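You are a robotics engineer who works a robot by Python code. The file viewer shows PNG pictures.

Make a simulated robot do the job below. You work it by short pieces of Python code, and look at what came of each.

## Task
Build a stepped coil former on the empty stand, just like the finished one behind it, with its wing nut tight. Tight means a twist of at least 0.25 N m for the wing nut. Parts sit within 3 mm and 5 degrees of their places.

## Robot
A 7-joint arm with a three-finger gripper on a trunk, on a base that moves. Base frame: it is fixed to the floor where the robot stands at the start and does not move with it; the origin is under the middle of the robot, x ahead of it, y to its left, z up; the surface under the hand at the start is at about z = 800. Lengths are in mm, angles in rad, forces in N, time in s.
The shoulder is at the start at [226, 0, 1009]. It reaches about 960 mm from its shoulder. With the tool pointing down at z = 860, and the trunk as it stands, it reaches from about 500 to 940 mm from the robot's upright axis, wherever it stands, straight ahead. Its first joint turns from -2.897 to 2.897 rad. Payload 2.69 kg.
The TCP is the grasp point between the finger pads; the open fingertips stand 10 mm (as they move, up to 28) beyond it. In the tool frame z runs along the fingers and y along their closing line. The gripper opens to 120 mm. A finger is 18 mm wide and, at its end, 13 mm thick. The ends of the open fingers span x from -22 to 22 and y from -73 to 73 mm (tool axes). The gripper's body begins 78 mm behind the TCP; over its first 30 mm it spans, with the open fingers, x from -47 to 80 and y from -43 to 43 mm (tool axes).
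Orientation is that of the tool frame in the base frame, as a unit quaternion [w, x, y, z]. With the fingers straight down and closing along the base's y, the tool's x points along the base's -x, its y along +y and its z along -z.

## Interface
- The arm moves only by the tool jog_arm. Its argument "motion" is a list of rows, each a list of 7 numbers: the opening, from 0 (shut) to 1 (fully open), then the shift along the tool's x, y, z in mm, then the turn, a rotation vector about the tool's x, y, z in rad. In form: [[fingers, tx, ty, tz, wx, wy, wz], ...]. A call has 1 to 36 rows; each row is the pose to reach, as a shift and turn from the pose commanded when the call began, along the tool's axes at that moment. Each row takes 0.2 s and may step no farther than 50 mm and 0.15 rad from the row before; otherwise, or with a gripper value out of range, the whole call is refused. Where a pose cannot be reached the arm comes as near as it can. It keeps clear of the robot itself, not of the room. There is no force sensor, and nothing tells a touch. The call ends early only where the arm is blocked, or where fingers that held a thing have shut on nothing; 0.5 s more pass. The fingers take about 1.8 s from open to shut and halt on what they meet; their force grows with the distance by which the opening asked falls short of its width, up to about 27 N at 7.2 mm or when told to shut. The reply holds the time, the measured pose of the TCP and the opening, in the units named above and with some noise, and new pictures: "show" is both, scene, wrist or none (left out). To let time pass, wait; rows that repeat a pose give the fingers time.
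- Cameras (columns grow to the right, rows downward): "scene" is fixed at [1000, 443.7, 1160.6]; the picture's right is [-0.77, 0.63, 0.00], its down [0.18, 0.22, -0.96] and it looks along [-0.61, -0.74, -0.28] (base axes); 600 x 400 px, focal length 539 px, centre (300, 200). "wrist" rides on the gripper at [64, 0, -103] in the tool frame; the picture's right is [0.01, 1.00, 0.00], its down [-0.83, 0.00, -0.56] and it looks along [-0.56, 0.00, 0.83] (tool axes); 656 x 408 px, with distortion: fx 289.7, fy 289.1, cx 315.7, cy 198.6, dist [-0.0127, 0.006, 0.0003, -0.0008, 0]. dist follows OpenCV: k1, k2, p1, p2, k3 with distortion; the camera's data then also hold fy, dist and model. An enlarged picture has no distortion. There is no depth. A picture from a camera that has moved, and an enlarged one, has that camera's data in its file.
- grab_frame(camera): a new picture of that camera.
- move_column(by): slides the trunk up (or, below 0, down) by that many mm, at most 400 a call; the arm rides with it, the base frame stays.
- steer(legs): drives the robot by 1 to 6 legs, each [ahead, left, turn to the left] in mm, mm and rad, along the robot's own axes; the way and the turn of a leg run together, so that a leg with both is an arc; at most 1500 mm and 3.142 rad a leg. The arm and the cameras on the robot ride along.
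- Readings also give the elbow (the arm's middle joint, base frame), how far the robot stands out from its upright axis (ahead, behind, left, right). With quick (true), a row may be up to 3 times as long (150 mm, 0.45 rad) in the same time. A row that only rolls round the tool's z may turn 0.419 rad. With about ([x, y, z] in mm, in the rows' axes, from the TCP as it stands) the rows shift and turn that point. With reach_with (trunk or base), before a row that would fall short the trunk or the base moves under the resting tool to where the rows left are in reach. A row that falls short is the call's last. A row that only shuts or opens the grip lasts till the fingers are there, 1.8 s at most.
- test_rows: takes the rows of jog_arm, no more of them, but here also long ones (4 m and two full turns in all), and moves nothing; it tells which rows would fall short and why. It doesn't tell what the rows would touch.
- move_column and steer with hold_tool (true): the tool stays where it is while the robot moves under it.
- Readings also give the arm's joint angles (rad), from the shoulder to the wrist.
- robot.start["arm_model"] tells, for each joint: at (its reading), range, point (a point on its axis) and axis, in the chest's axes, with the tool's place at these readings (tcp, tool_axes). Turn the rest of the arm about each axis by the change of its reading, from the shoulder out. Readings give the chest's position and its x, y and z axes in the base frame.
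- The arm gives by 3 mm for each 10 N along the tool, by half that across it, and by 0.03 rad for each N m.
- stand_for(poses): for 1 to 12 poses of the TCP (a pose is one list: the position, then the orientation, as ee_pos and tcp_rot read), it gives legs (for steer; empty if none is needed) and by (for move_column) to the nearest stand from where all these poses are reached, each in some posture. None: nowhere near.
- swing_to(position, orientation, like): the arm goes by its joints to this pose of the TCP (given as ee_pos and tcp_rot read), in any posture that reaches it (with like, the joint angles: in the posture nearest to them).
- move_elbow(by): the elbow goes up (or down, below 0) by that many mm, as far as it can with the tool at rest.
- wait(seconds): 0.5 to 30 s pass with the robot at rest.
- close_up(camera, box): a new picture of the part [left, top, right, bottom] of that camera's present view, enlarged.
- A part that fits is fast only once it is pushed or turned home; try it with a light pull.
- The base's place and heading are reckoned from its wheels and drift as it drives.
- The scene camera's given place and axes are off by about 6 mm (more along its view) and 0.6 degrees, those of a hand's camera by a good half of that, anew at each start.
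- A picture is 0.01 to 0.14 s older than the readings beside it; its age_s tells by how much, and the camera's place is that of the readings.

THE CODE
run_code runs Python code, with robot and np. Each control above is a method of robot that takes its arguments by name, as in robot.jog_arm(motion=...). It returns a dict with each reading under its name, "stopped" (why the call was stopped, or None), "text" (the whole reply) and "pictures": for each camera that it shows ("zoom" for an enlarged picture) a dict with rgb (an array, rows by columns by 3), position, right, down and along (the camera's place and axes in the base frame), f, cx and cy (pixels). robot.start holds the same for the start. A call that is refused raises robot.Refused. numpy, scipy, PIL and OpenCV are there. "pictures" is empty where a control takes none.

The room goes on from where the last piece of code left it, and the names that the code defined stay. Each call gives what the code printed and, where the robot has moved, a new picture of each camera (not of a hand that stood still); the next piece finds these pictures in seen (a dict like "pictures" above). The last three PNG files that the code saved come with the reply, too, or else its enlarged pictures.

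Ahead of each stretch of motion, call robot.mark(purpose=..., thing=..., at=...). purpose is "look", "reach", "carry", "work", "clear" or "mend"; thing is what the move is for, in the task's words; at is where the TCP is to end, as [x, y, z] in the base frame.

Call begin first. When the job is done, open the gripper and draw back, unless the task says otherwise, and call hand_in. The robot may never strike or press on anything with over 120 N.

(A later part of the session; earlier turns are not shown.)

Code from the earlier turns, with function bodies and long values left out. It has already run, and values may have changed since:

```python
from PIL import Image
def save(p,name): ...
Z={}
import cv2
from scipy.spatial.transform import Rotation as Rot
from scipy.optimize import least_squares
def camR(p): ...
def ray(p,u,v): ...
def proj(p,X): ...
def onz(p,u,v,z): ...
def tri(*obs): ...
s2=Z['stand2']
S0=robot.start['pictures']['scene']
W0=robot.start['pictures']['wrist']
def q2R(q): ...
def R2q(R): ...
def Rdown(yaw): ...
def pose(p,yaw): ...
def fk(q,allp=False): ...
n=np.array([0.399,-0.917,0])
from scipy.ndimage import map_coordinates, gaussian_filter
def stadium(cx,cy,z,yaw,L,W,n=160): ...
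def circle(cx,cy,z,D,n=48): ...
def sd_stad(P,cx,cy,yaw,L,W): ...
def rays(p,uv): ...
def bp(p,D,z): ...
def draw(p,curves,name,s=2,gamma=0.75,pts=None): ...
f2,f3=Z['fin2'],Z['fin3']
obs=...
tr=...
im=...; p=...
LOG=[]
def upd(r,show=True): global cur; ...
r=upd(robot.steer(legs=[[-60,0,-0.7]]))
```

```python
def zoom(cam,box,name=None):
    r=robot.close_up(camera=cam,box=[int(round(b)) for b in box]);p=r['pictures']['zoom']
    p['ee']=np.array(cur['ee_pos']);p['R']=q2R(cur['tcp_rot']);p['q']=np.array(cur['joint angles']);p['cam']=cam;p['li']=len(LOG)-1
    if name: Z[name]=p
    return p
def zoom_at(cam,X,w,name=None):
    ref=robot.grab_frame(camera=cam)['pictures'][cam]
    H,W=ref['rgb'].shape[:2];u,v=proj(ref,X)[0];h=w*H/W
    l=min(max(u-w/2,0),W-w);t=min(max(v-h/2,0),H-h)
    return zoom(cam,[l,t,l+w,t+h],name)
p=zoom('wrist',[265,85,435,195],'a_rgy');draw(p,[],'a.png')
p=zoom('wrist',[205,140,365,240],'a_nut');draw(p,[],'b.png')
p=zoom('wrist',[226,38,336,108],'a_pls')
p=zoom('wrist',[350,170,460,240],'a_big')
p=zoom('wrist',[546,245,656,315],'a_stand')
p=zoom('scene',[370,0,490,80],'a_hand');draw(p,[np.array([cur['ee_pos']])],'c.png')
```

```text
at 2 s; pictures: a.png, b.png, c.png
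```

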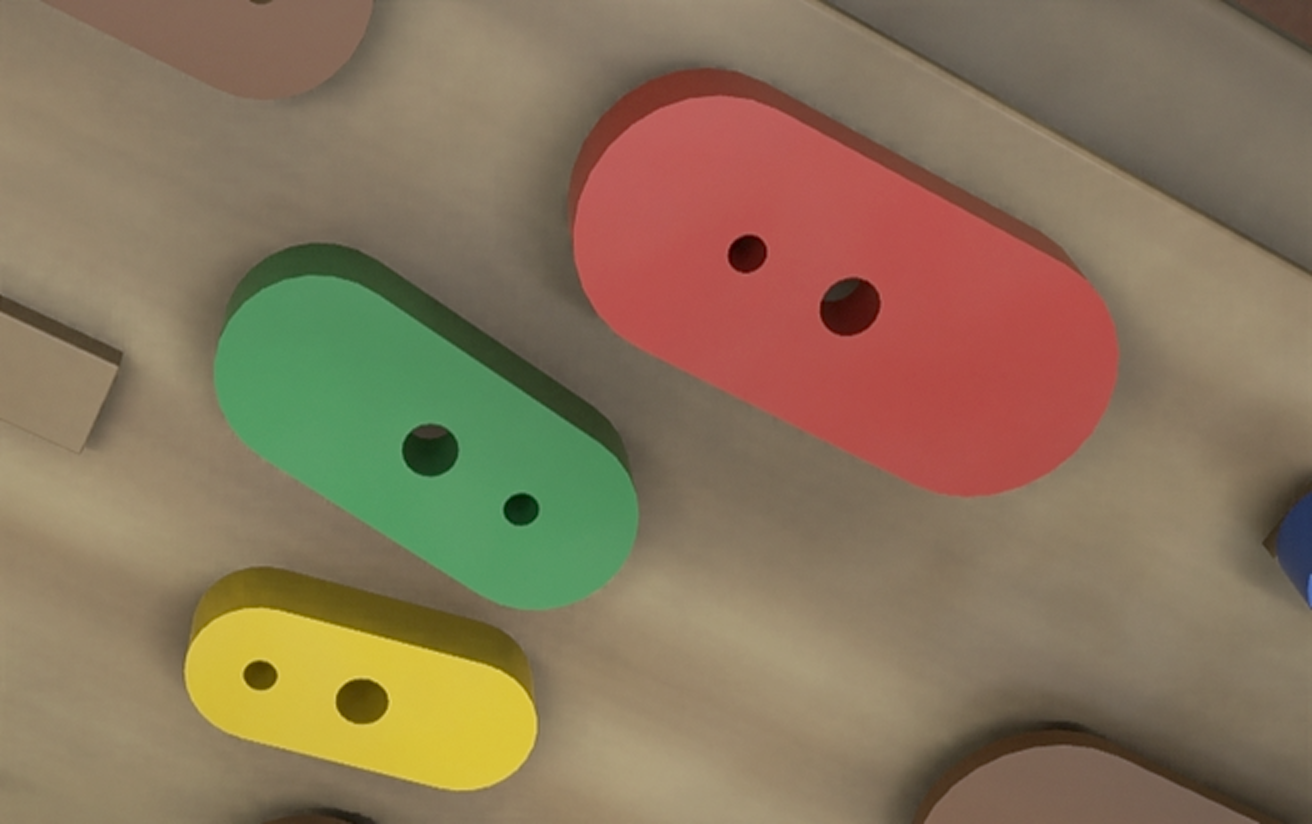

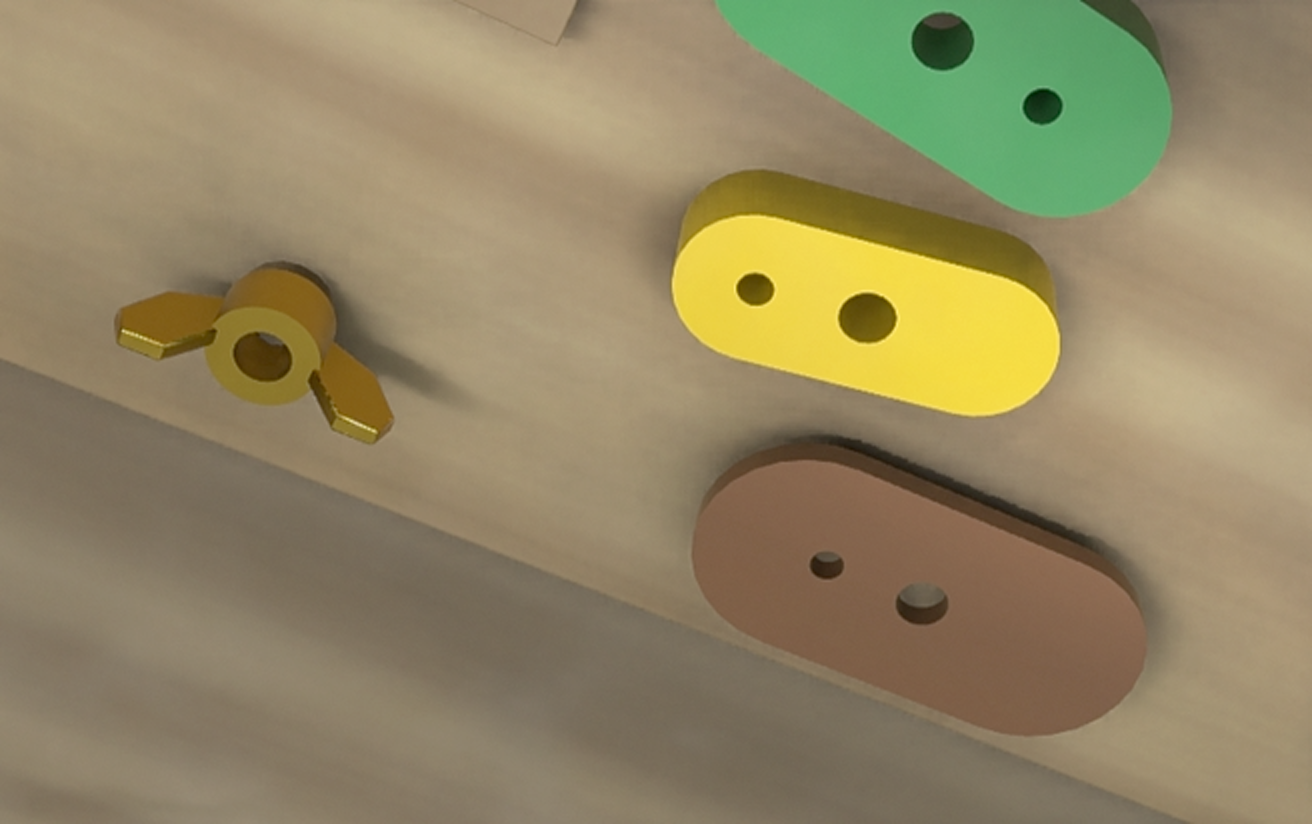

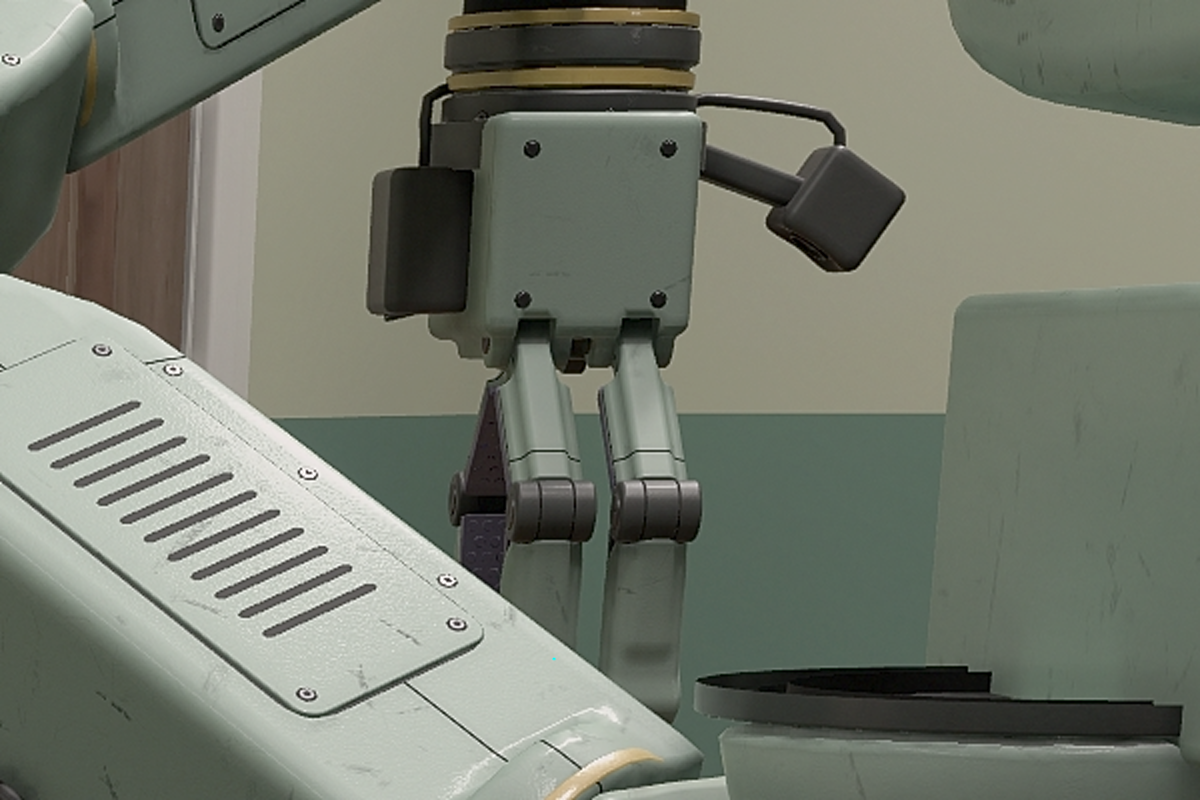

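```python
A=Z['a_rgy'];B=Z['a_nut'];t1=Z['t1'];t2=Z['t2']
def T(*o): return tri(*[(p,u/2,v/2) for p,u,v in o])
print('red',T((A,850,306),(t2,711,398)),T((A,747,253),(t2,742,377)))
print('grn',T((A,430,450),(t2,505,354)),T((A,521,509),(t2,458,373)))
print('yel',T((A,362,701),(t2,240,339)),T((A,260,675),(t2,259,318)))
print('mid',T((B,922,603),(t1,520,369)),T((B,827,565),(t1,559,349)))
print('nut',T((B,262,356),(t1,762,219)))
def edges(p,C,rad=6,sig=1.0,closed=True,minstr=4):
    """subpixel edge points along the normals of the projected curve C"""
    uv=proj(p,C);t=np.roll(uv,-1,0)-np.roll(uv,1,0) if closed else np.gradient(uv,axis=0)
    t/=np.linalg.norm(t,axis=1)[:,None]+1e-9;nn=np.c_[-t[:,1],t[:,0]]
    key='_g%.1f'%sig
    if key not in p: p[key]=[gaussian_filter(p['rgb'][...,c].astype(float),sig) for c in range(3)]
    s=np.arange(-rad,rad+.01,0.25);P=uv[:,None,:]+nn[:,None,:]*s[None,:,None]
    V=np.stack([map_coordinates(g,[P[...,1]-.5,P[...,0]-.5],order=3,mode='nearest') for g in p[key]],-1)
    G=np.linalg.norm(np.gradient(V,axis=1),axis=-1)*4
    i=G.argmax(1);st=G.max(1);E=P[np.arange(len(uv)),i]
    H,W=p['rgb'].shape[:2]
    ok=(i>0)&(i<len(s)-1)&(st>minstr)&(E[:,0]>2)&(E[:,0]<W-2)&(E[:,1]>2)&(E[:,1]<H-2)
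    return E,ok
def rays(p,uv):
    uv=np.array(uv,float)
    if 'dist' in p: return np.array([ray(p,u,v)[1] for u,v in uv])
    d=np.c_[(uv[:,0]-p['cx'])/p['f'],(uv[:,1]-p['cy'])/p.get('fy',p['f']),np.ones(len(uv))]@camR(p).T
    return d/np.linalg.norm(d,axis=1)[:,None]
def fit_stad(p,x,z,rads=(6,3,2),mask=None):
    x=np.array(x,float)
    for rad in rads:
        C=stadium(x[0],x[1],z,*x[2:]);E,ok=edges(p,C,rad)
        if mask is not None: ok&=mask(C,E)
        P=bp(p,rays(p,E[ok]),z)
        r=least_squares(lambda x:sd_stad(P,*x),x,loss='cauchy',f_scale=0.2);x=r.x
    return x,np.median(abs(r.fun)),E[ok]
def fit_circ(p,x,z,rads=(6,3,2),mask=None):
    x=np.array(x,float)
    for rad in rads:
        C=circle(x[0],x[1],z,x[2]);E,ok=edges(p,C,rad)
        if mask is not None: ok&=mask(C,E)
        P=bp(p,rays(p,E[ok]),z)
        r=least_squares(lambda x:np.hypot(P[:,0]-x[0],P[:,1]-x[1])-x[2]/2,x,loss='cauchy',f_scale=0.1);x=r.x
    return x,np.median(abs(r.fun)),E[ok]
def fit_part(p,big,small,z,L,W,rad=5):
    b,_,_=fit_circ(p,[*big[:2],11.5],z,(rad,3,2));s,_,_=fit_circ(p,[*small[:2],7.5],z,(rad,3,2))
    yaw=np.degrees(np.arctan2(*(b-s)[1::-1]))
    o,e,E=fit_stad(p,[b[0],b[1],yaw,L,W],z,(rad,3,2))
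    print('big',b,'small',s,'d %.2f yaw %.2f'%(np.hypot(*(b-s)[:2]),yaw),'outline',o,'res %.2f'%e)
    return b,s,o,[circle(b[0],b[1],z,b[2]),circle(s[0],s[1],z,s[2]),stadium(o[0],o[1],z,*o[2:])]
cv=[];FP={}
for n,(p,b,s,z,L,W) in dict(red=(A,(850,306),(747,253),832,104,45),grn=(A,(430,450),(521,509),824,88,37),yel=(A,(362,701),(260,675),824,72,29),mid=(B,(922,603),(827,565),820,96,44)).items():
    print(n);FP[n]=fit_part(p,onz(p,b[0]/2,b[1]/2,z),onz(p,s[0]/2,s[1]/2,z),z,L,W);cv+=FP[n][3]
draw(A,cv,'a.png');draw(Z['a_pls'],[],'b.png',s=1);draw(Z['a_stand'],[stadium(557,-250,818,24,112,52)],'c.png')
```

```text
red (array([ -73.7, -459.2,  832.4]), [np.float64(2.7), np.float64(2.7)]) (array([ -92.9, -467.7,  832.2]), [np.float64(2.8), np.float64(2.8)])
grn (array([ -97.3, -534.7,  824. ]), [np.float64(2.7), np.float64(2.7)]) (array([ -77. , -529.2,  824. ]), [np.float64(2.6), np.float64(2.6)])
yel (array([ -64.6, -579.3,  823.8]), [np.float64(2.5), np.float64(2.5)]) (array([ -82.1, -590.9,  823.8]), [np.float64(2.5), np.float64(2.5)])
mid (array([  -6.3, -614.9,  819.5]), [np.float64(2.4), np.float64(2.4)]) (array([ -25.4, -623.3,  819.4]), [np.float64(2.4), np.float64(2.4)])
nut (array([-130.5, -668.3,  825.8]), [np.float64(2.5), np.float64(2.5)])
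red
big [ -75.216 -457.175   10.457] small [ -94.475 -465.495    6.649] d 20.98 yaw 23.36 outline [ -75.227 -457.173   23.379  103.824   46.067] res 0.00
grn
big [ -98.973 -532.497   10.456] small [ -78.725 -526.978    6.632] d 20.99 yaw -164.75 outline [ -98.995 -532.47  -164.729   87.674   37.995] res 0.01
yel
big [ -66.38  -577.066   10.398] small [ -83.834 -588.612    6.592] d 20.93 yaw 33.49 outline [ -66.39  -577.057   33.423   71.84    30.039] res 0.01
mid
big [  -8.35  -612.554   10.399] small [ -27.581 -620.81     6.627] d 20.93 yaw 23.23 outline [  -8.347 -612.515   23.296   95.476   45.765] res 0.01
at 2 s; pictures: a.png, b.png, c.png
```

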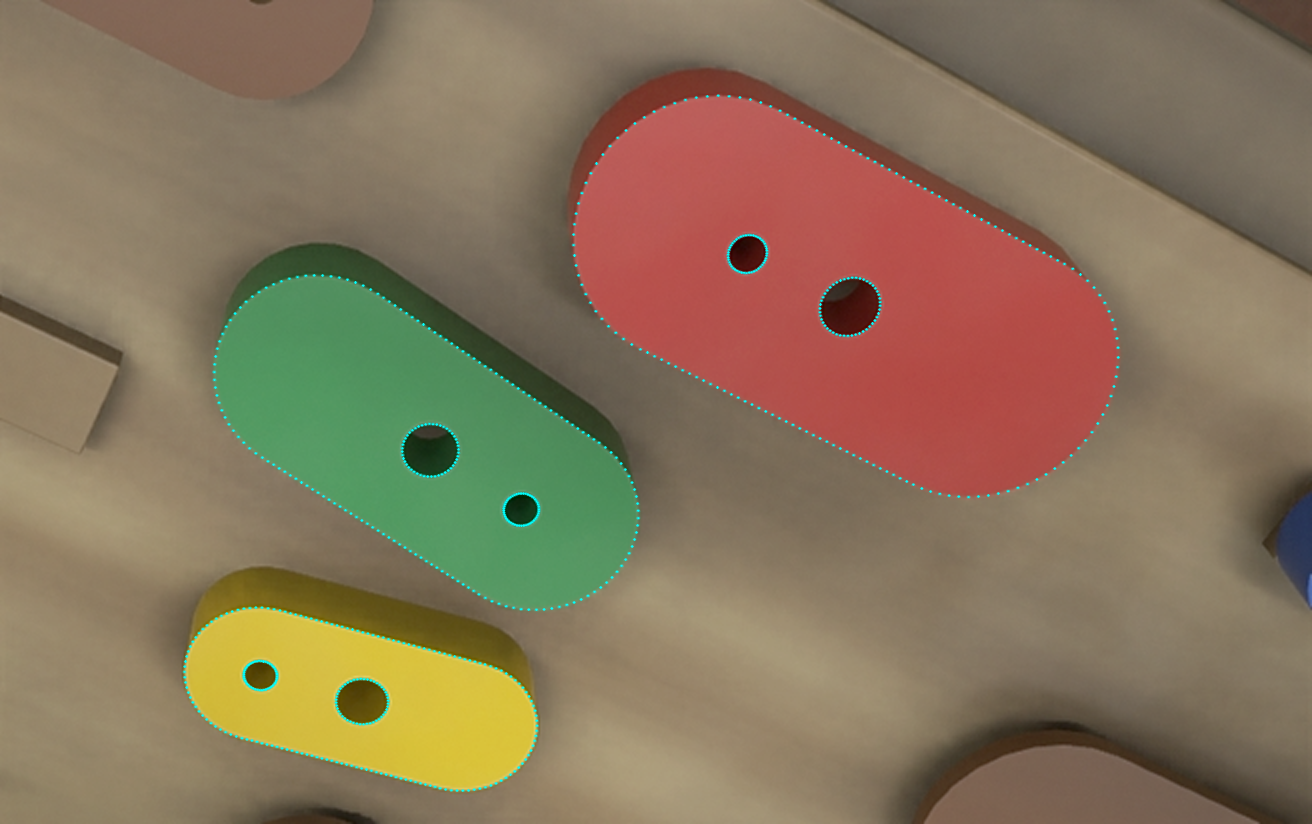

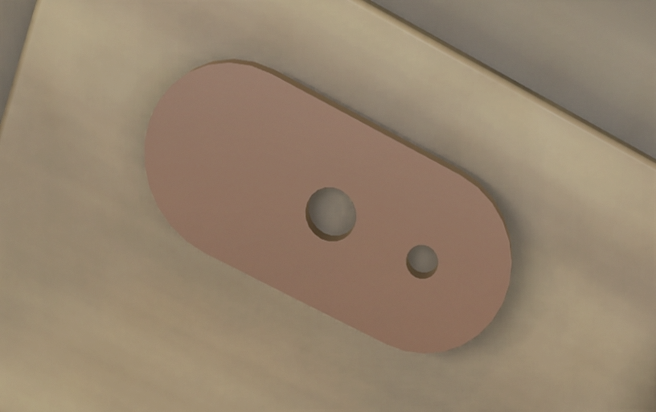

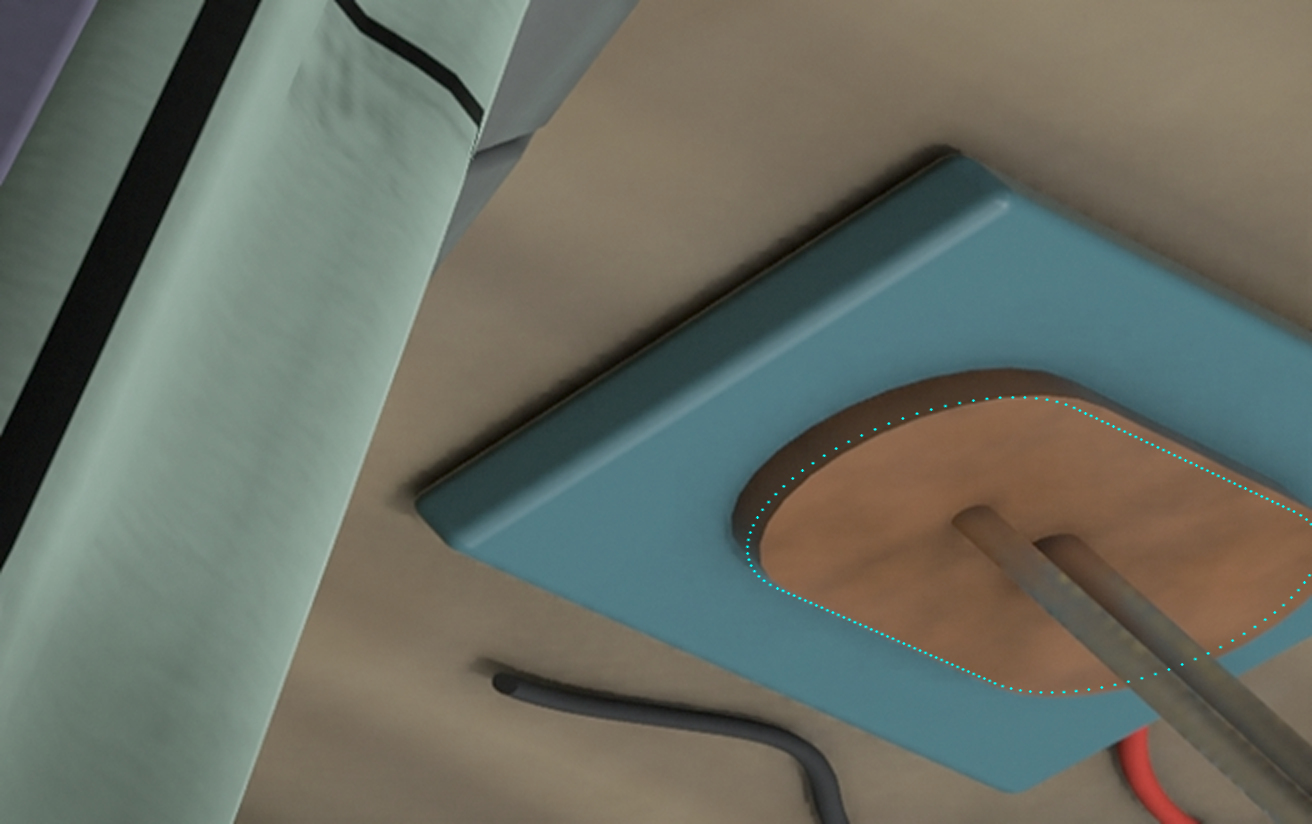

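```python
CMD={'p':np.array(cur['ee_pos'],float),'R':q2R(cur['tcp_rot']),'g':120.}
def yaw_of(R): return np.degrees(np.arctan2(R[1,0],R[0,0]))
def Rz(deg): return Rot.from_euler('z',deg,degrees=True).as_matrix()
def to_rows(path):
    return [[float(np.clip(g/120,0,1)),*map(float,CMD['R'].T@(p-CMD['p'])),*map(float,Rot.from_matrix(CMD['R'].T@R).as_rotvec())] for p,R,g in path]
def run(path,show=True,**kw):
    r=robot.jog_arm(motion=to_rows(path),**kw)
    CMD['p'],CMD['R'],CMD['g']=np.array(path[-1][0],float),path[-1][1],path[-1][2]
    upd(r,show)
    if r['stopped'] or 'short' in r['text']: print('!!',r['text'])
    return r
def test(path): print(robot.test_rows(motion=to_rows(path))['text'])
def plan(wps,R1=None,turn=None,g=None,v=44,w=0.14,acc=16,blend=40,rot_span=(0,1),g_span=(0,1),vend=None):
    """wps: corner points (base). Rounded corners, eased speed. turn: total yaw change in deg (picks the way round)."""
    P=[CMD['p']]+[np.array(x,float) for x in wps];dense=[P[0]]
    def seg(a,b):
        n=max(int(np.linalg.norm(b-a)/0.5),20);return list(a+(b-a)*np.linspace(0,1,n+1)[1:,None])
    for i in range(1,len(P)-1):
        a,b,c=P[i-1],P[i],P[i+1];la,lc=np.linalg.norm(b-dense[-1]),np.linalg.norm(c-b)
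        bl=blend[i-1] if isinstance(blend,(list,tuple)) else blend
        ra=min(bl,la*0.98);rc=min(bl,lc*(0.5 if i<len(P)-2 else 0.98))
        s=b+(a-b)/np.linalg.norm(a-b)*ra;e=b+(c-b)/lc*rc
        dense+=seg(dense[-1],s);t=np.linspace(0,1,101)[1:,None];dense+=list((1-t)**2*s+2*t*(1-t)*b+t*t*e)
    dense+=seg(dense[-1],P[-1]);D=np.array(dense);ds=np.linalg.norm(np.diff(D,axis=0),axis=1);S=np.r_[0,np.cumsum(ds)]
    u=S/S[-1] if S[-1]>1e-6 else np.linspace(0,1,len(S))
    R0=CMD['R'];R1=R0 if R1 is None else R1
    dy=(yaw_of(R1)-yaw_of(R0)+180)%360-180
    if turn is not None: dy+=360*round((turn-dy)/360)
    rest=Rot.from_matrix(R1@(Rz(dy)@R0).T).as_rotvec()
    fr=np.clip((u-rot_span[0])/(rot_span[1]-rot_span[0]),0,1)
    if rot_span!=(0,1): fr=0.5*fr+0.5*fr*fr*(3-2*fr)
    ang=abs(np.radians(dy))+np.linalg.norm(rest)
    c=np.r_[0,np.cumsum(np.maximum(ds,np.diff(fr)*ang*v/w)+1e-9)] # cost in mm
    L=c[-1];ve=min(v,np.sqrt(acc*L));Tt=L/ve+ve/acc;n=max(int(np.ceil(Tt)),1);t=np.arange(1,n+1)*Tt/n;ta=ve/acc
    cs=np.where(t<ta,acc*t*t/2,np.where(t>Tt-ta,L-acc*(Tt-t)**2/2,ve*ta/2+ve*(t-ta)))
    out=[];g0=CMD['g'];g=g0 if g is None else g
    for k,x in enumerate(cs):
        p=np.array([np.interp(x,c,D[:,j]) for j in range(3)]);f=np.interp(x,c,fr)
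        fg=np.clip(((k+1)/n-g_span[0])/(g_span[1]-g_span[0]),0,1)
        out.append((p,Rot.from_rotvec(rest*f).as_matrix()@Rz(dy*f)@R0,g0+(g-g0)*fg))
    return out
path=plan([[-75.2,-457.2,960],[-75.2,-457.2,890]],Rdown(23.4),g=56,blend=60,rot_span=(0,0.9),g_span=(0.1,0.8))
print(len(path));test(path)
```

```text
18
every row is in reach
at 2 s; pictures: scene, wrist
```

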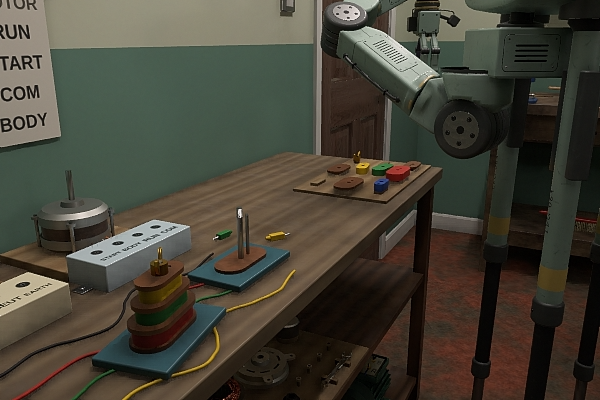

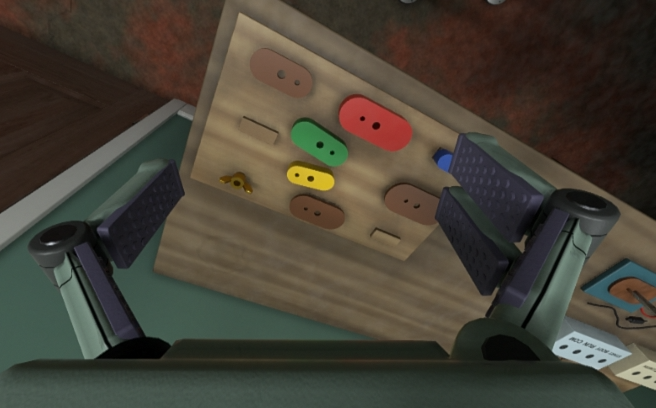

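```python
p=zoom('wrist',[0,120,220,300],'a_f1');p=zoom('wrist',[410,120,640,320],'a_f2')
robot.mark(purpose='reach',thing='red block',at=[-75,-457,843])
run(path)
p=zoom_at('scene',[-75,-457,860],100,'b_sc');draw(p,[np.array([cur['ee_pos']])],'a.png')
p=zoom('wrist',[156,70,496,280],'b_w');draw(p,cv,'b.png')
```

```text
t 6.3 pos [-75.9, -458.3, 889.1] yaw 23.43 z [-0.004 -0.001 -1.   ] gap 56.2 q [0.276, 1.752, 1.33, 2.164, -1.855, -1.663, -0.449] elbow [283.3, -438.6, 1081.6] chest [40.1, -61.6, 1008.6] stopped None
at 6 s; pictures: scene, wrist, a.png, b.png
```

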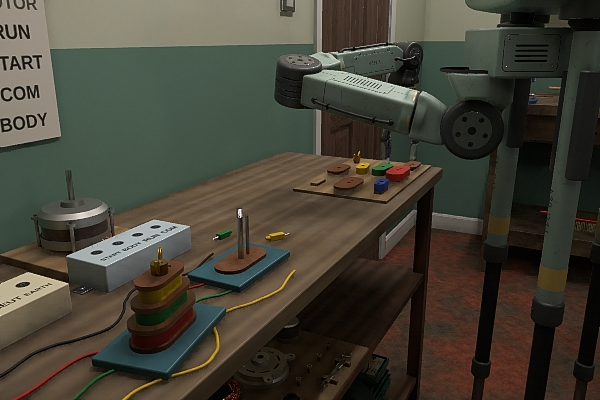

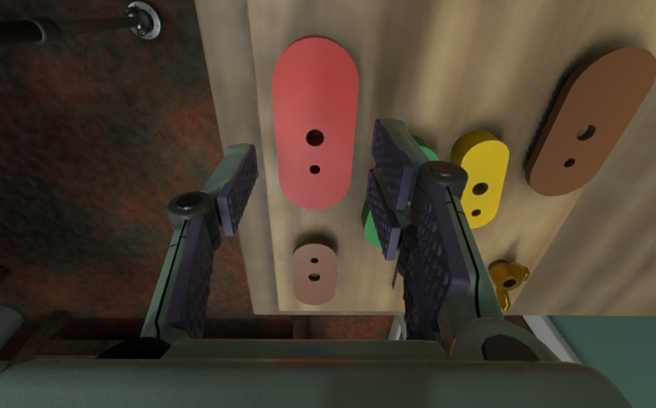

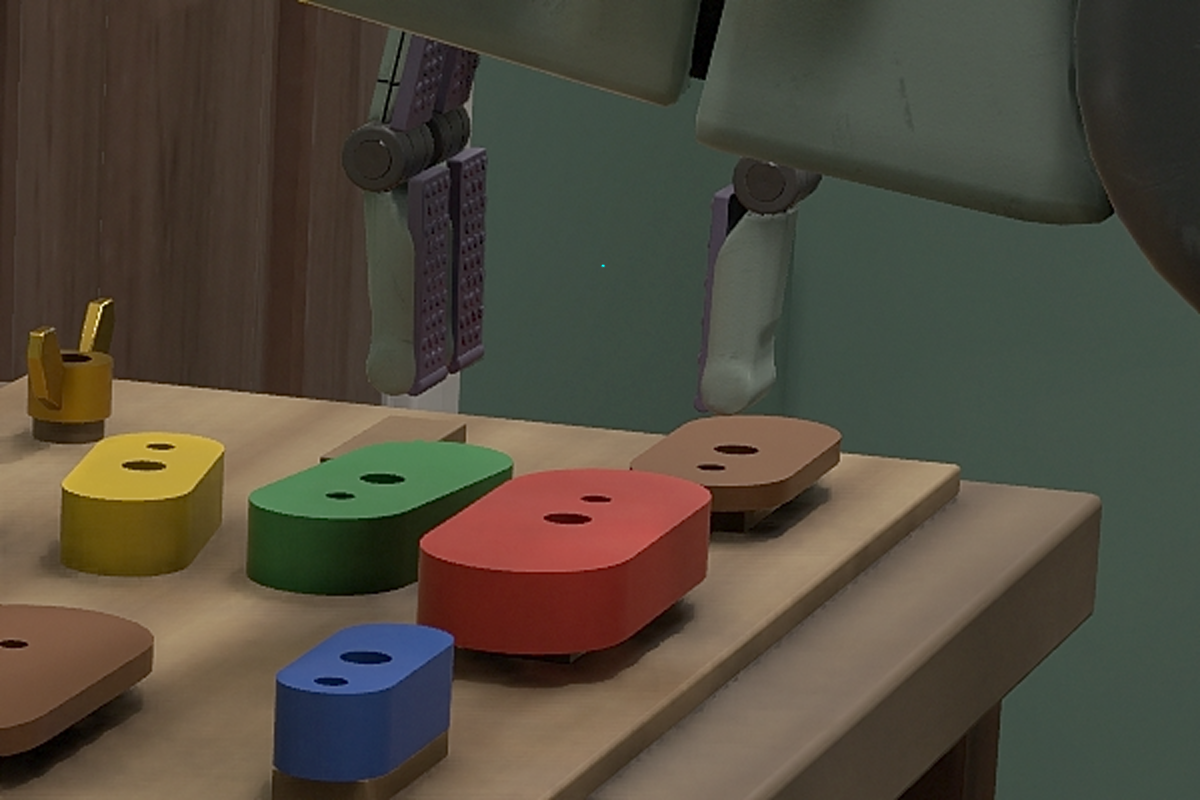

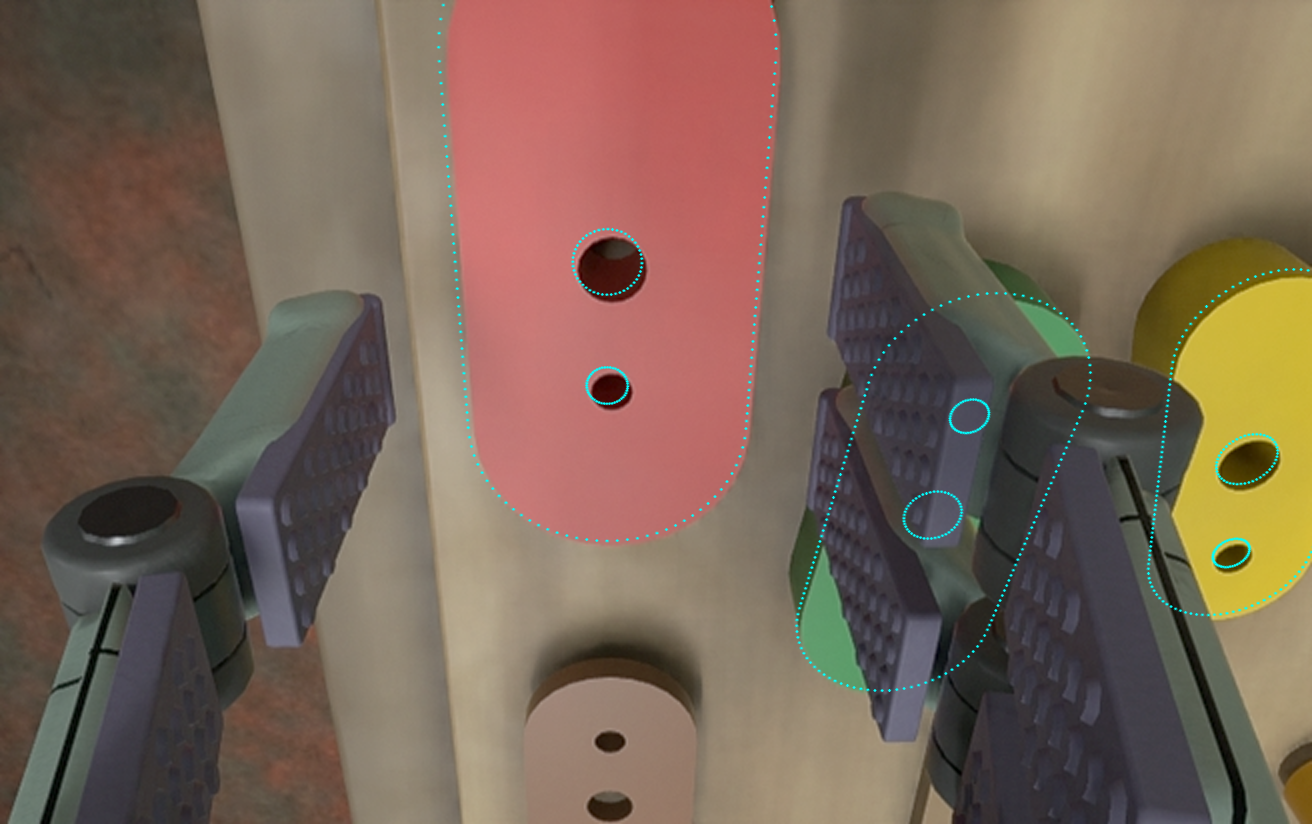

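```python
zoom('wrist',[170,28,470,215],'b_red');zoom('wrist',[255,235,375,310],'b_pls');zoom('wrist',[400,120,580,235],'b_yel');zoom('wrist',[396,40,656,202],'b_mid');zoom('wrist',[455,248,565,318],'b_nut')
for n in ['a_rgy','b_red']:
    p=Z[n];print(p['R'].T@(p['position']-p['ee']));print(p['R'].T@camR(p))
DIM=dict(red=(104,46),grn=(88,38),yel=(72,30),big=(112,54),mid=(96,46),pls=(80,38),stand=(112,54))
HB,HS=10.5,6.65
# yaw: direction from the small hole to the big one
PARTS=dict(red=[-75.2,-457.2,832,23.4],grn=[-99,-532.5,824,195.3],yel=[-66.4,-577.1,824,33.45],mid=[-8.3,-612.5,820,23.3])
p=Z['a_pls'];b,s,o,_=fit_part(p,onz(p,331,214,820),onz(p,422,262,820),820,80,38);PARTS['pls']=[o[0],o[1],820,o[2]]
def curves(n,x=None):
    x=PARTS[n] if x is None else x;d=np.array([np.cos(np.radians(x[3])),np.sin(np.radians(x[3]))])
    return [stadium(x[0],x[1],x[2],x[3],*DIM[n]),circle(x[0],x[1],x[2],HB),circle(x[0]-21*d[0],x[1]-21*d[1],x[2],HS)]
def part_res(n,x,P,kind):
    d=np.array([np.cos(np.radians(x[3])),np.sin(np.radians(x[3]))])
    return np.where(kind==0,sd_stad(P,x[0],x[1],x[3],*DIM[n]),np.where(kind==1,np.hypot(P[:,0]-x[0],P[:,1]-x[1])-HB/2,np.hypot(P[:,0]-x[0]+21*d[0],P[:,1]-x[1]+21*d[1])-HS/2))
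def track(p,n,x=None,rads=(7,4,2,2),use=(0,1,2),freez=True,mask=None):
    x=np.array(PARTS[n] if x is None else x,float);z0=x[2]
    for it,rad in enumerate(rads):
        Es=[];K=[]
        for k,C in enumerate(curves(n,x)):
            if k not in use: continue
            E,ok=edges(p,C,rad,minstr=2.0)
            if mask is not None: ok&=mask(C,E)
            Es.append(E[ok]);K+=[k]*ok.sum()
        E=np.vstack(Es);K=np.array(K);D=rays(p,E)
        f=lambda x:np.r_[part_res(n,x,bp(p,D,x[2]),K),(x[2]-z0)*(0.02 if freez and it>0 else 0)]
        if freez and it>0: r=least_squares(f,x,loss='cauchy',f_scale=0.15);x=r.x
        else:
            r=least_squares(lambda y:f(np.array([y[0],y[1],x[2],y[2]])),x[[0,1,3]],loss='cauchy',f_scale=0.4);x[[0,1,3]]=r.x
    good=abs(r.fun[:-1])<0.3
    return x,E[good],K[good],np.median(abs(r.fun))
OBS=[]
def add(pn,n,x=None,**kw):
    x,E,K,e=track(Z[pn],n,x,**kw);print(pn,n,x,len(E),'%.3f'%e);OBS.append((pn,n,E,K));return x
for pn,n in [('a_rgy','red'),('a_rgy','grn'),('a_rgy','yel'),('a_nut','mid'),('a_pls','pls'),('b_red','red'),('b_pls','pls'),('b_yel','yel'),('b_mid','mid')]: add(pn,n)
PARTS['big']=[81,-481,820,23.4]
draw(Z['a_big'],curves('big'),'a.png',s=1)
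draw(Z['b_nut'],[],'b.png')
```

```text
[  65.388    0.471 -102.854]
[[ 0.006 -0.831 -0.556]
 [ 1.     0.006  0.001]
 [ 0.002 -0.556  0.831]]
[  63.95    -0.206 -103.351]
[[ 0.004 -0.833 -0.553]
 [ 1.     0.002  0.004]
 [-0.003 -0.553  0.833]]
big [-199.059 -510.495   10.6  ] small [-179.812 -502.182    6.814] d 20.96 yaw -156.64 outline [-199.058 -510.497 -156.613   79.728   37.973] res 0.00
a_rgy red [ -75.124 -457.182  831.778   23.389] 256 0.004
a_rgy grn [ -98.69  -532.703  823.158  195.256] 256 0.010
a_rgy yel [ -66.205 -577.2    823.605   33.443] 256 0.011
a_nut mid [  -7.223 -613.47   818.022   23.296] 254 0.004
a_pls pls [-199.017 -510.642  819.302 -156.605] 256 0.052
b_red red [ -76.379 -458.533  831.16    23.347] 256 0.062
b_pls pls [-200.732 -512.156  818.169 -156.631] 256 0.079
b_yel yel [ -67.365 -578.847  823.445   33.364] 206 0.051
b_mid mid [  -8.97  -614.491  820.001   23.081] 249 0.076
at 6 s; pictures: a.png, b.png
```

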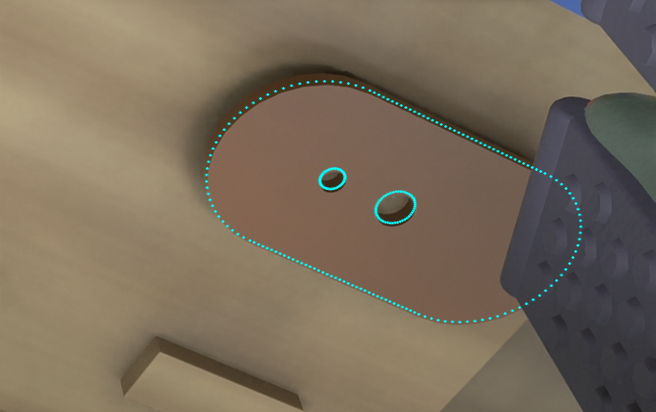

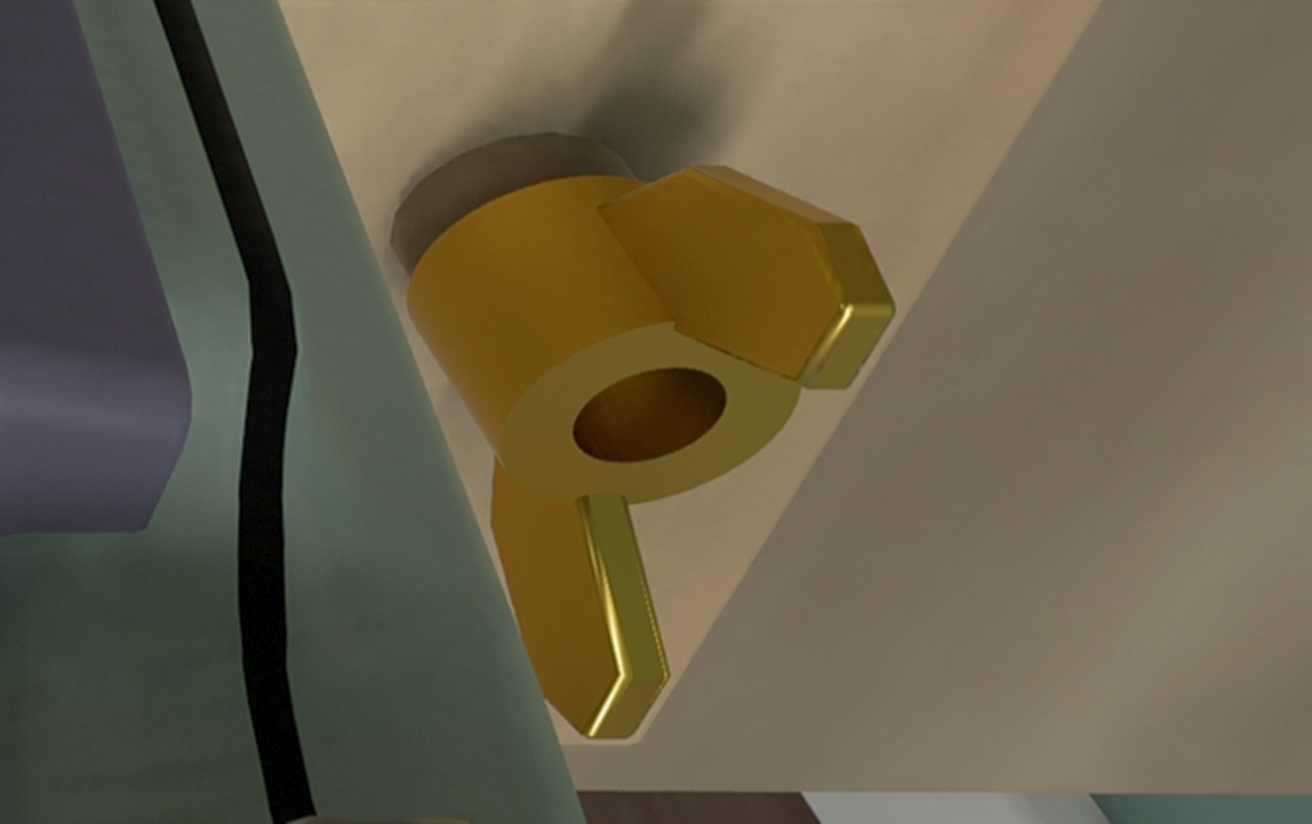

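```python
for n in ['a_rgy','a_nut','a_f2','b_w','b_red','b_nut']: print(n,Z[n]['position'],Z[n]['right'].tolist(),Z[n]['along'].tolist(),Z[n]['f'],Z[n].get('fy'))
def corr(p,d):
    q={k:v for k,v in p.items()};R=camR(p);q['position']=np.array(p['position'])+R@d[:3];R=R@Rot.from_rotvec(d[3:6]).as_matrix()
    q['right'],q['down'],q['along']=R.T;return q
x=add('a_big','big',mask=lambda C,E:E[:,0]<495);PARTS['big']=list(x)
ZT=dict(red=832,grn=824,yel=824,mid=819,pls=819,big=819)
names=list(ZT)
def ba():
    def f(v):
        da,db=v[:6],v[6:12];out=[da[:3]/0.01,da[5:6]/1e-5,da[3:5]/0.01,db[:3]/5,db[3:]/0.02]
        for pn,n,E,K in OBS:
            x=v[12+4*names.index(n):][:4];p=corr(Z[pn],da if pn[0]=='a' else db)
            out.append(part_res(n,x,bp(p,rays(p,E),x[2]),K)/0.3)
        return np.concatenate(out)
    r=least_squares(f,np.r_[np.zeros(12),np.ravel([PARTS[n] for n in names])],x_scale=np.r_[[1]*3,[.003]*3,[1]*3,[.003]*3,[1]*24]);return r
r=ba();print(r.x[:6]*[1,1,1,1e3,1e3,1e3],r.x[6:12]*[1,1,1,1e3,1e3,1e3]);print(dict(zip(names,r.x[12:].reshape(-1,4))));print(np.std(r.fun)*0.3)
p=zoom('wrist',[205,130,315,240],'b_f1');draw(p,[],'a.png');p=zoom('wrist',[320,110,480,270],'b_f2');draw(p,[],'b.png')
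```

```text
a_rgy [-225.6 -433.7 1197.5] [0.6431, 0.7658, -0.0003] [0.4255, -0.3575, -0.8314] 1077.0 None
a_nut [-225.6 -433.7 1197.5] [0.6431, 0.7658, -0.0003] [0.4255, -0.3575, -0.8314] 1186.0 None
a_f2 [-225.6 -433.7 1197.5] [0.6431, 0.7658, -0.0003] [0.4255, -0.3575, -0.8314] 590.2 None
b_w [ -16.9 -432.6  992.2] [0.4012, -0.916, 0.0017] [-0.5087, -0.2243, -0.8312] 555.8 None
b_red [ -16.9 -432.6  992.2] [0.4012, -0.916, 0.0017] [-0.5087, -0.2243, -0.8312] 629.5 None
b_nut [ -16.9 -432.6  992.2] [0.4012, -0.916, 0.0017] [-0.5087, -0.2243, -0.8312] 1683.1 None
a_big big [  82.676 -481.59   819.244   23.335] 214 0.062
[-0.    -0.    -0.    -2.048 -0.487 -0.   ] [ 1.083 -2.063 -1.662 -4.255 -5.067 -3.813]
{'red': array([ -74.558, -457.822,  831.803,   23.357]), 'grn': array([ -98.275, -533.311,  823.626,  195.219]), 'yel': array([ -65.536, -578.047,  823.502,   33.448]), 'mid': array([  -7.194, -613.809,  819.339,   23.304]), 'pls': array([-198.554, -511.234,  819.669, -156.66 ]), 'big': array([  82.987, -482.263,  819.941,   23.287])}
0.06835387465673141
at 6 s; pictures: a.png, b.png
```

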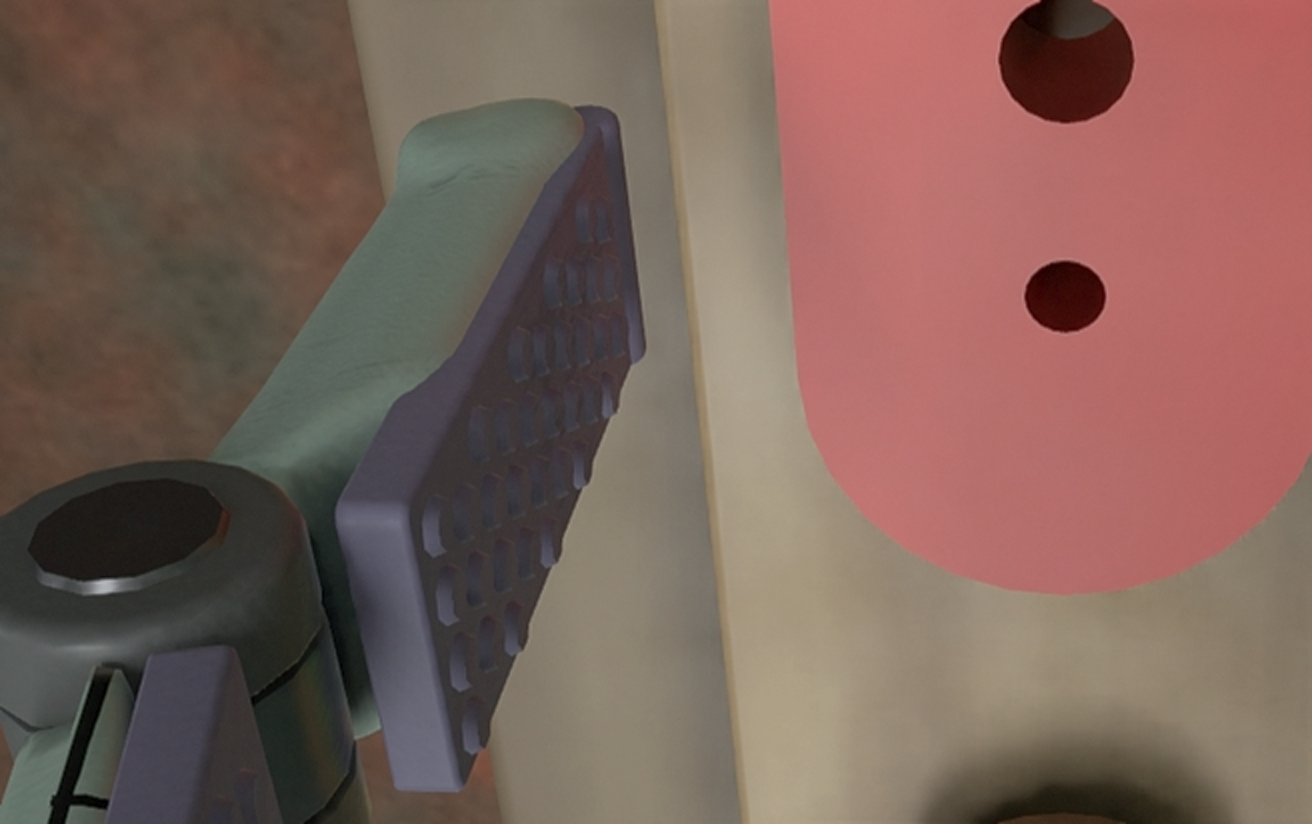

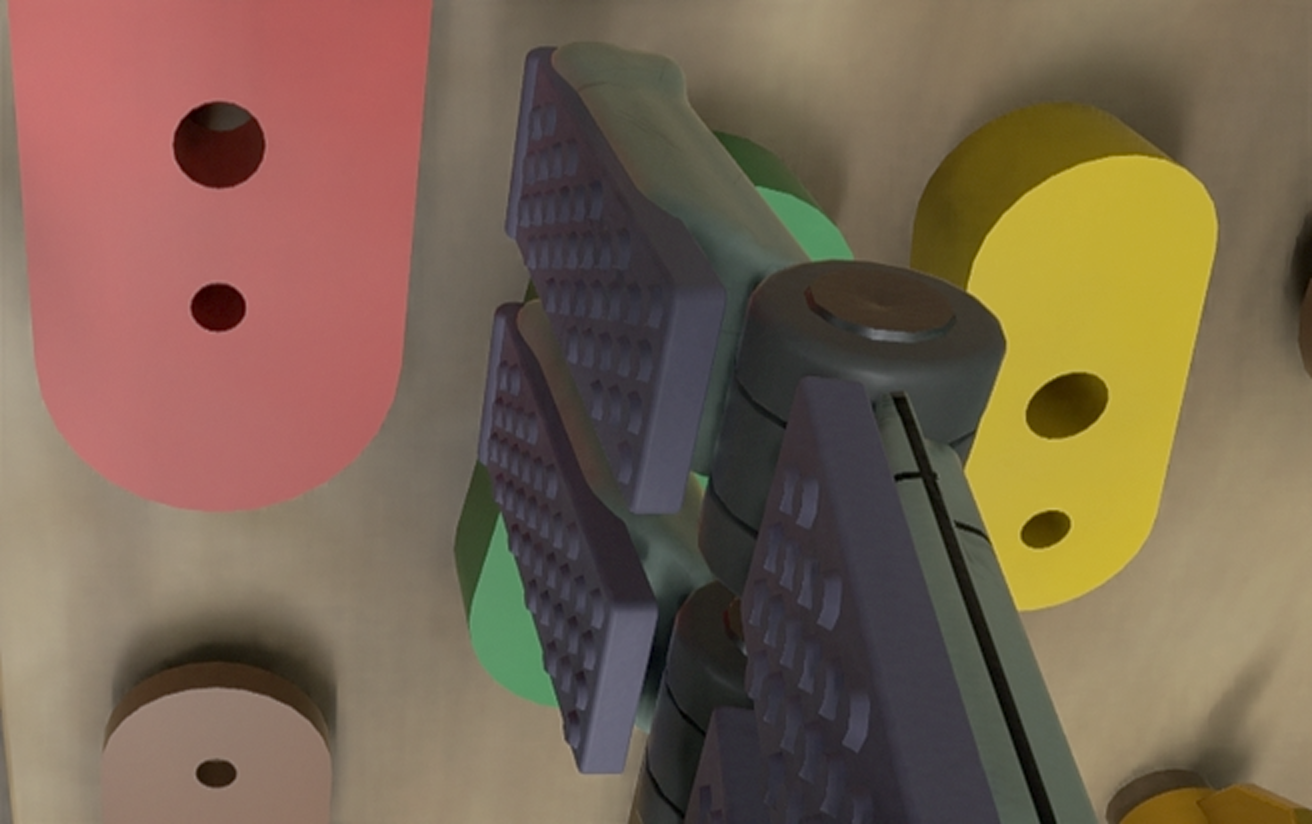

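```python
pb=Z['b_red']
# scene camera fitted to the holes as the hand camera sees them now
Pb={}
for n,x in dict(red=[-76.379,-458.533,831.16,23.347],pls=[-200.732,-512.156,818.6,-156.631],yel=[-67.365,-578.847,823.3,33.364]).items():
    c=curves(n,x);Pb[n]=c[1].mean(0)
sc=Z['b_sc']
uv=np.array([(567,518),(736,450),(144,465)])/2
X=np.array([Pb['red'],Pb['pls'],Pb['yel']])
rr=least_squares(lambda d:np.r_[(proj(corr(sc,d),X)-uv).ravel(),d[:3]/6,d[3:]/0.01],np.zeros(6),x_scale=[5,5,5,.01,.01,.01]);print(rr.x,rr.fun)
sc2=corr(sc,rr.x)
for (p,u,v),s in [((Z['b_f1'],615,108),(698,411)),((Z['b_f2'],528,50),(418,395)),((Z['b_f2'],478,462),(484,358))]:
    X,e=T((p,u,v),(sc2,*s));print(X,e,pb['R'].T@(X-pb['ee']))
for z in (20,23,25,27):
    print(z,[ (pb['R'].T@(onz(p,u/2,v/2,pb['ee'][2]-z)-pb['ee'])).round(1)[:2].tolist() for p,u,v in [(Z['b_f1'],617,108),(Z['b_f1'],646,358),(Z['b_f2'],528,48),(Z['b_f2'],505,237),(Z['b_f2'],497,303),(Z['b_f2'],478,462)]])
```

```text
[-0.246 -0.657 -4.863 -0.001  0.003  0.004] [ 0.302 -0.161  0.487  0.279 -0.799 -0.112 -0.041 -0.109 -0.81  -0.12   0.262  0.449]
[ -80.9 -428.   859.6] [np.float64(0.2), np.float64(0.2)] [  7.575 -29.766  29.495]
[ -45.9 -476.1  860. ] [np.float64(0.3), np.float64(0.3)] [20.563 28.284 28.997]
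[ -87.6 -494.1  859.6] [np.float64(0.1), np.float64(0.1)] [-24.854  28.22   29.575]
20 [[11.7, -27.4], [-5.7, -27.5], [23.7, 26.1], [6.2, 26.1], [-0.6, 26.1], [-18.6, 26.1]]
23 [[10.5, -28.0], [-7.4, -28.1], [22.7, 26.7], [4.8, 26.7], [-2.2, 26.7], [-20.6, 26.7]]
25 [[9.6, -28.5], [-8.6, -28.6], [22.0, 27.1], [3.8, 27.1], [-3.2, 27.1], [-21.9, 27.1]]
27 [[8.8, -28.9], [-9.7, -29.0], [21.4, 27.6], [2.9, 27.6], [-4.3, 27.5], [-23.2, 27.6]]
at 6 s; pictures: none, as the robot has not moved
```

```python
def toolv(x,y,z=0): return CMD['R']@np.array([x,y,z],float)
def grip_rows(path,g): return path+[(path[-1][0],path[-1][1],g)]
tgt=CMD['p']+toolv(0.5,0.6)+[0,0,-40.8]
robot.mark(purpose='reach',thing='red block',at=tgt.tolist())
run(grip_rows(plan([tgt],acc=10),35))
p=zoom_at('scene',[-75,-457,860],100,'c_sc');draw(p,[np.array([cur['ee_pos']])],'a.png')
p=zoom('wrist',[100,0,530,268],'c_red');print(p['position'],p['R'].T@(p['position']-p['ee']))
x=add('c_red','red',[-76.379,-458.533,831.16,23.347]);draw(p,curves('red',x),'b.png')
```

```text
t 8.3 pos [-76.2, -460.0, 850.4] yaw 23.54 z [-0.004 -0.001 -1.   ] gap 45.7 q [0.276, 1.698, 1.412, 2.196, -1.765, -1.623, -0.461] elbow [287.6, -441.1, 1060.8] chest [40.1, -61.6, 1008.6] stopped None
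[ -15.5 -432.7  953.6] [  66.147   -0.868 -103.459]
c_red red [ -75.409 -458.185  832.609   23.474] 254 0.057
at 8 s; pictures: scene, wrist, a.png, b.png
```

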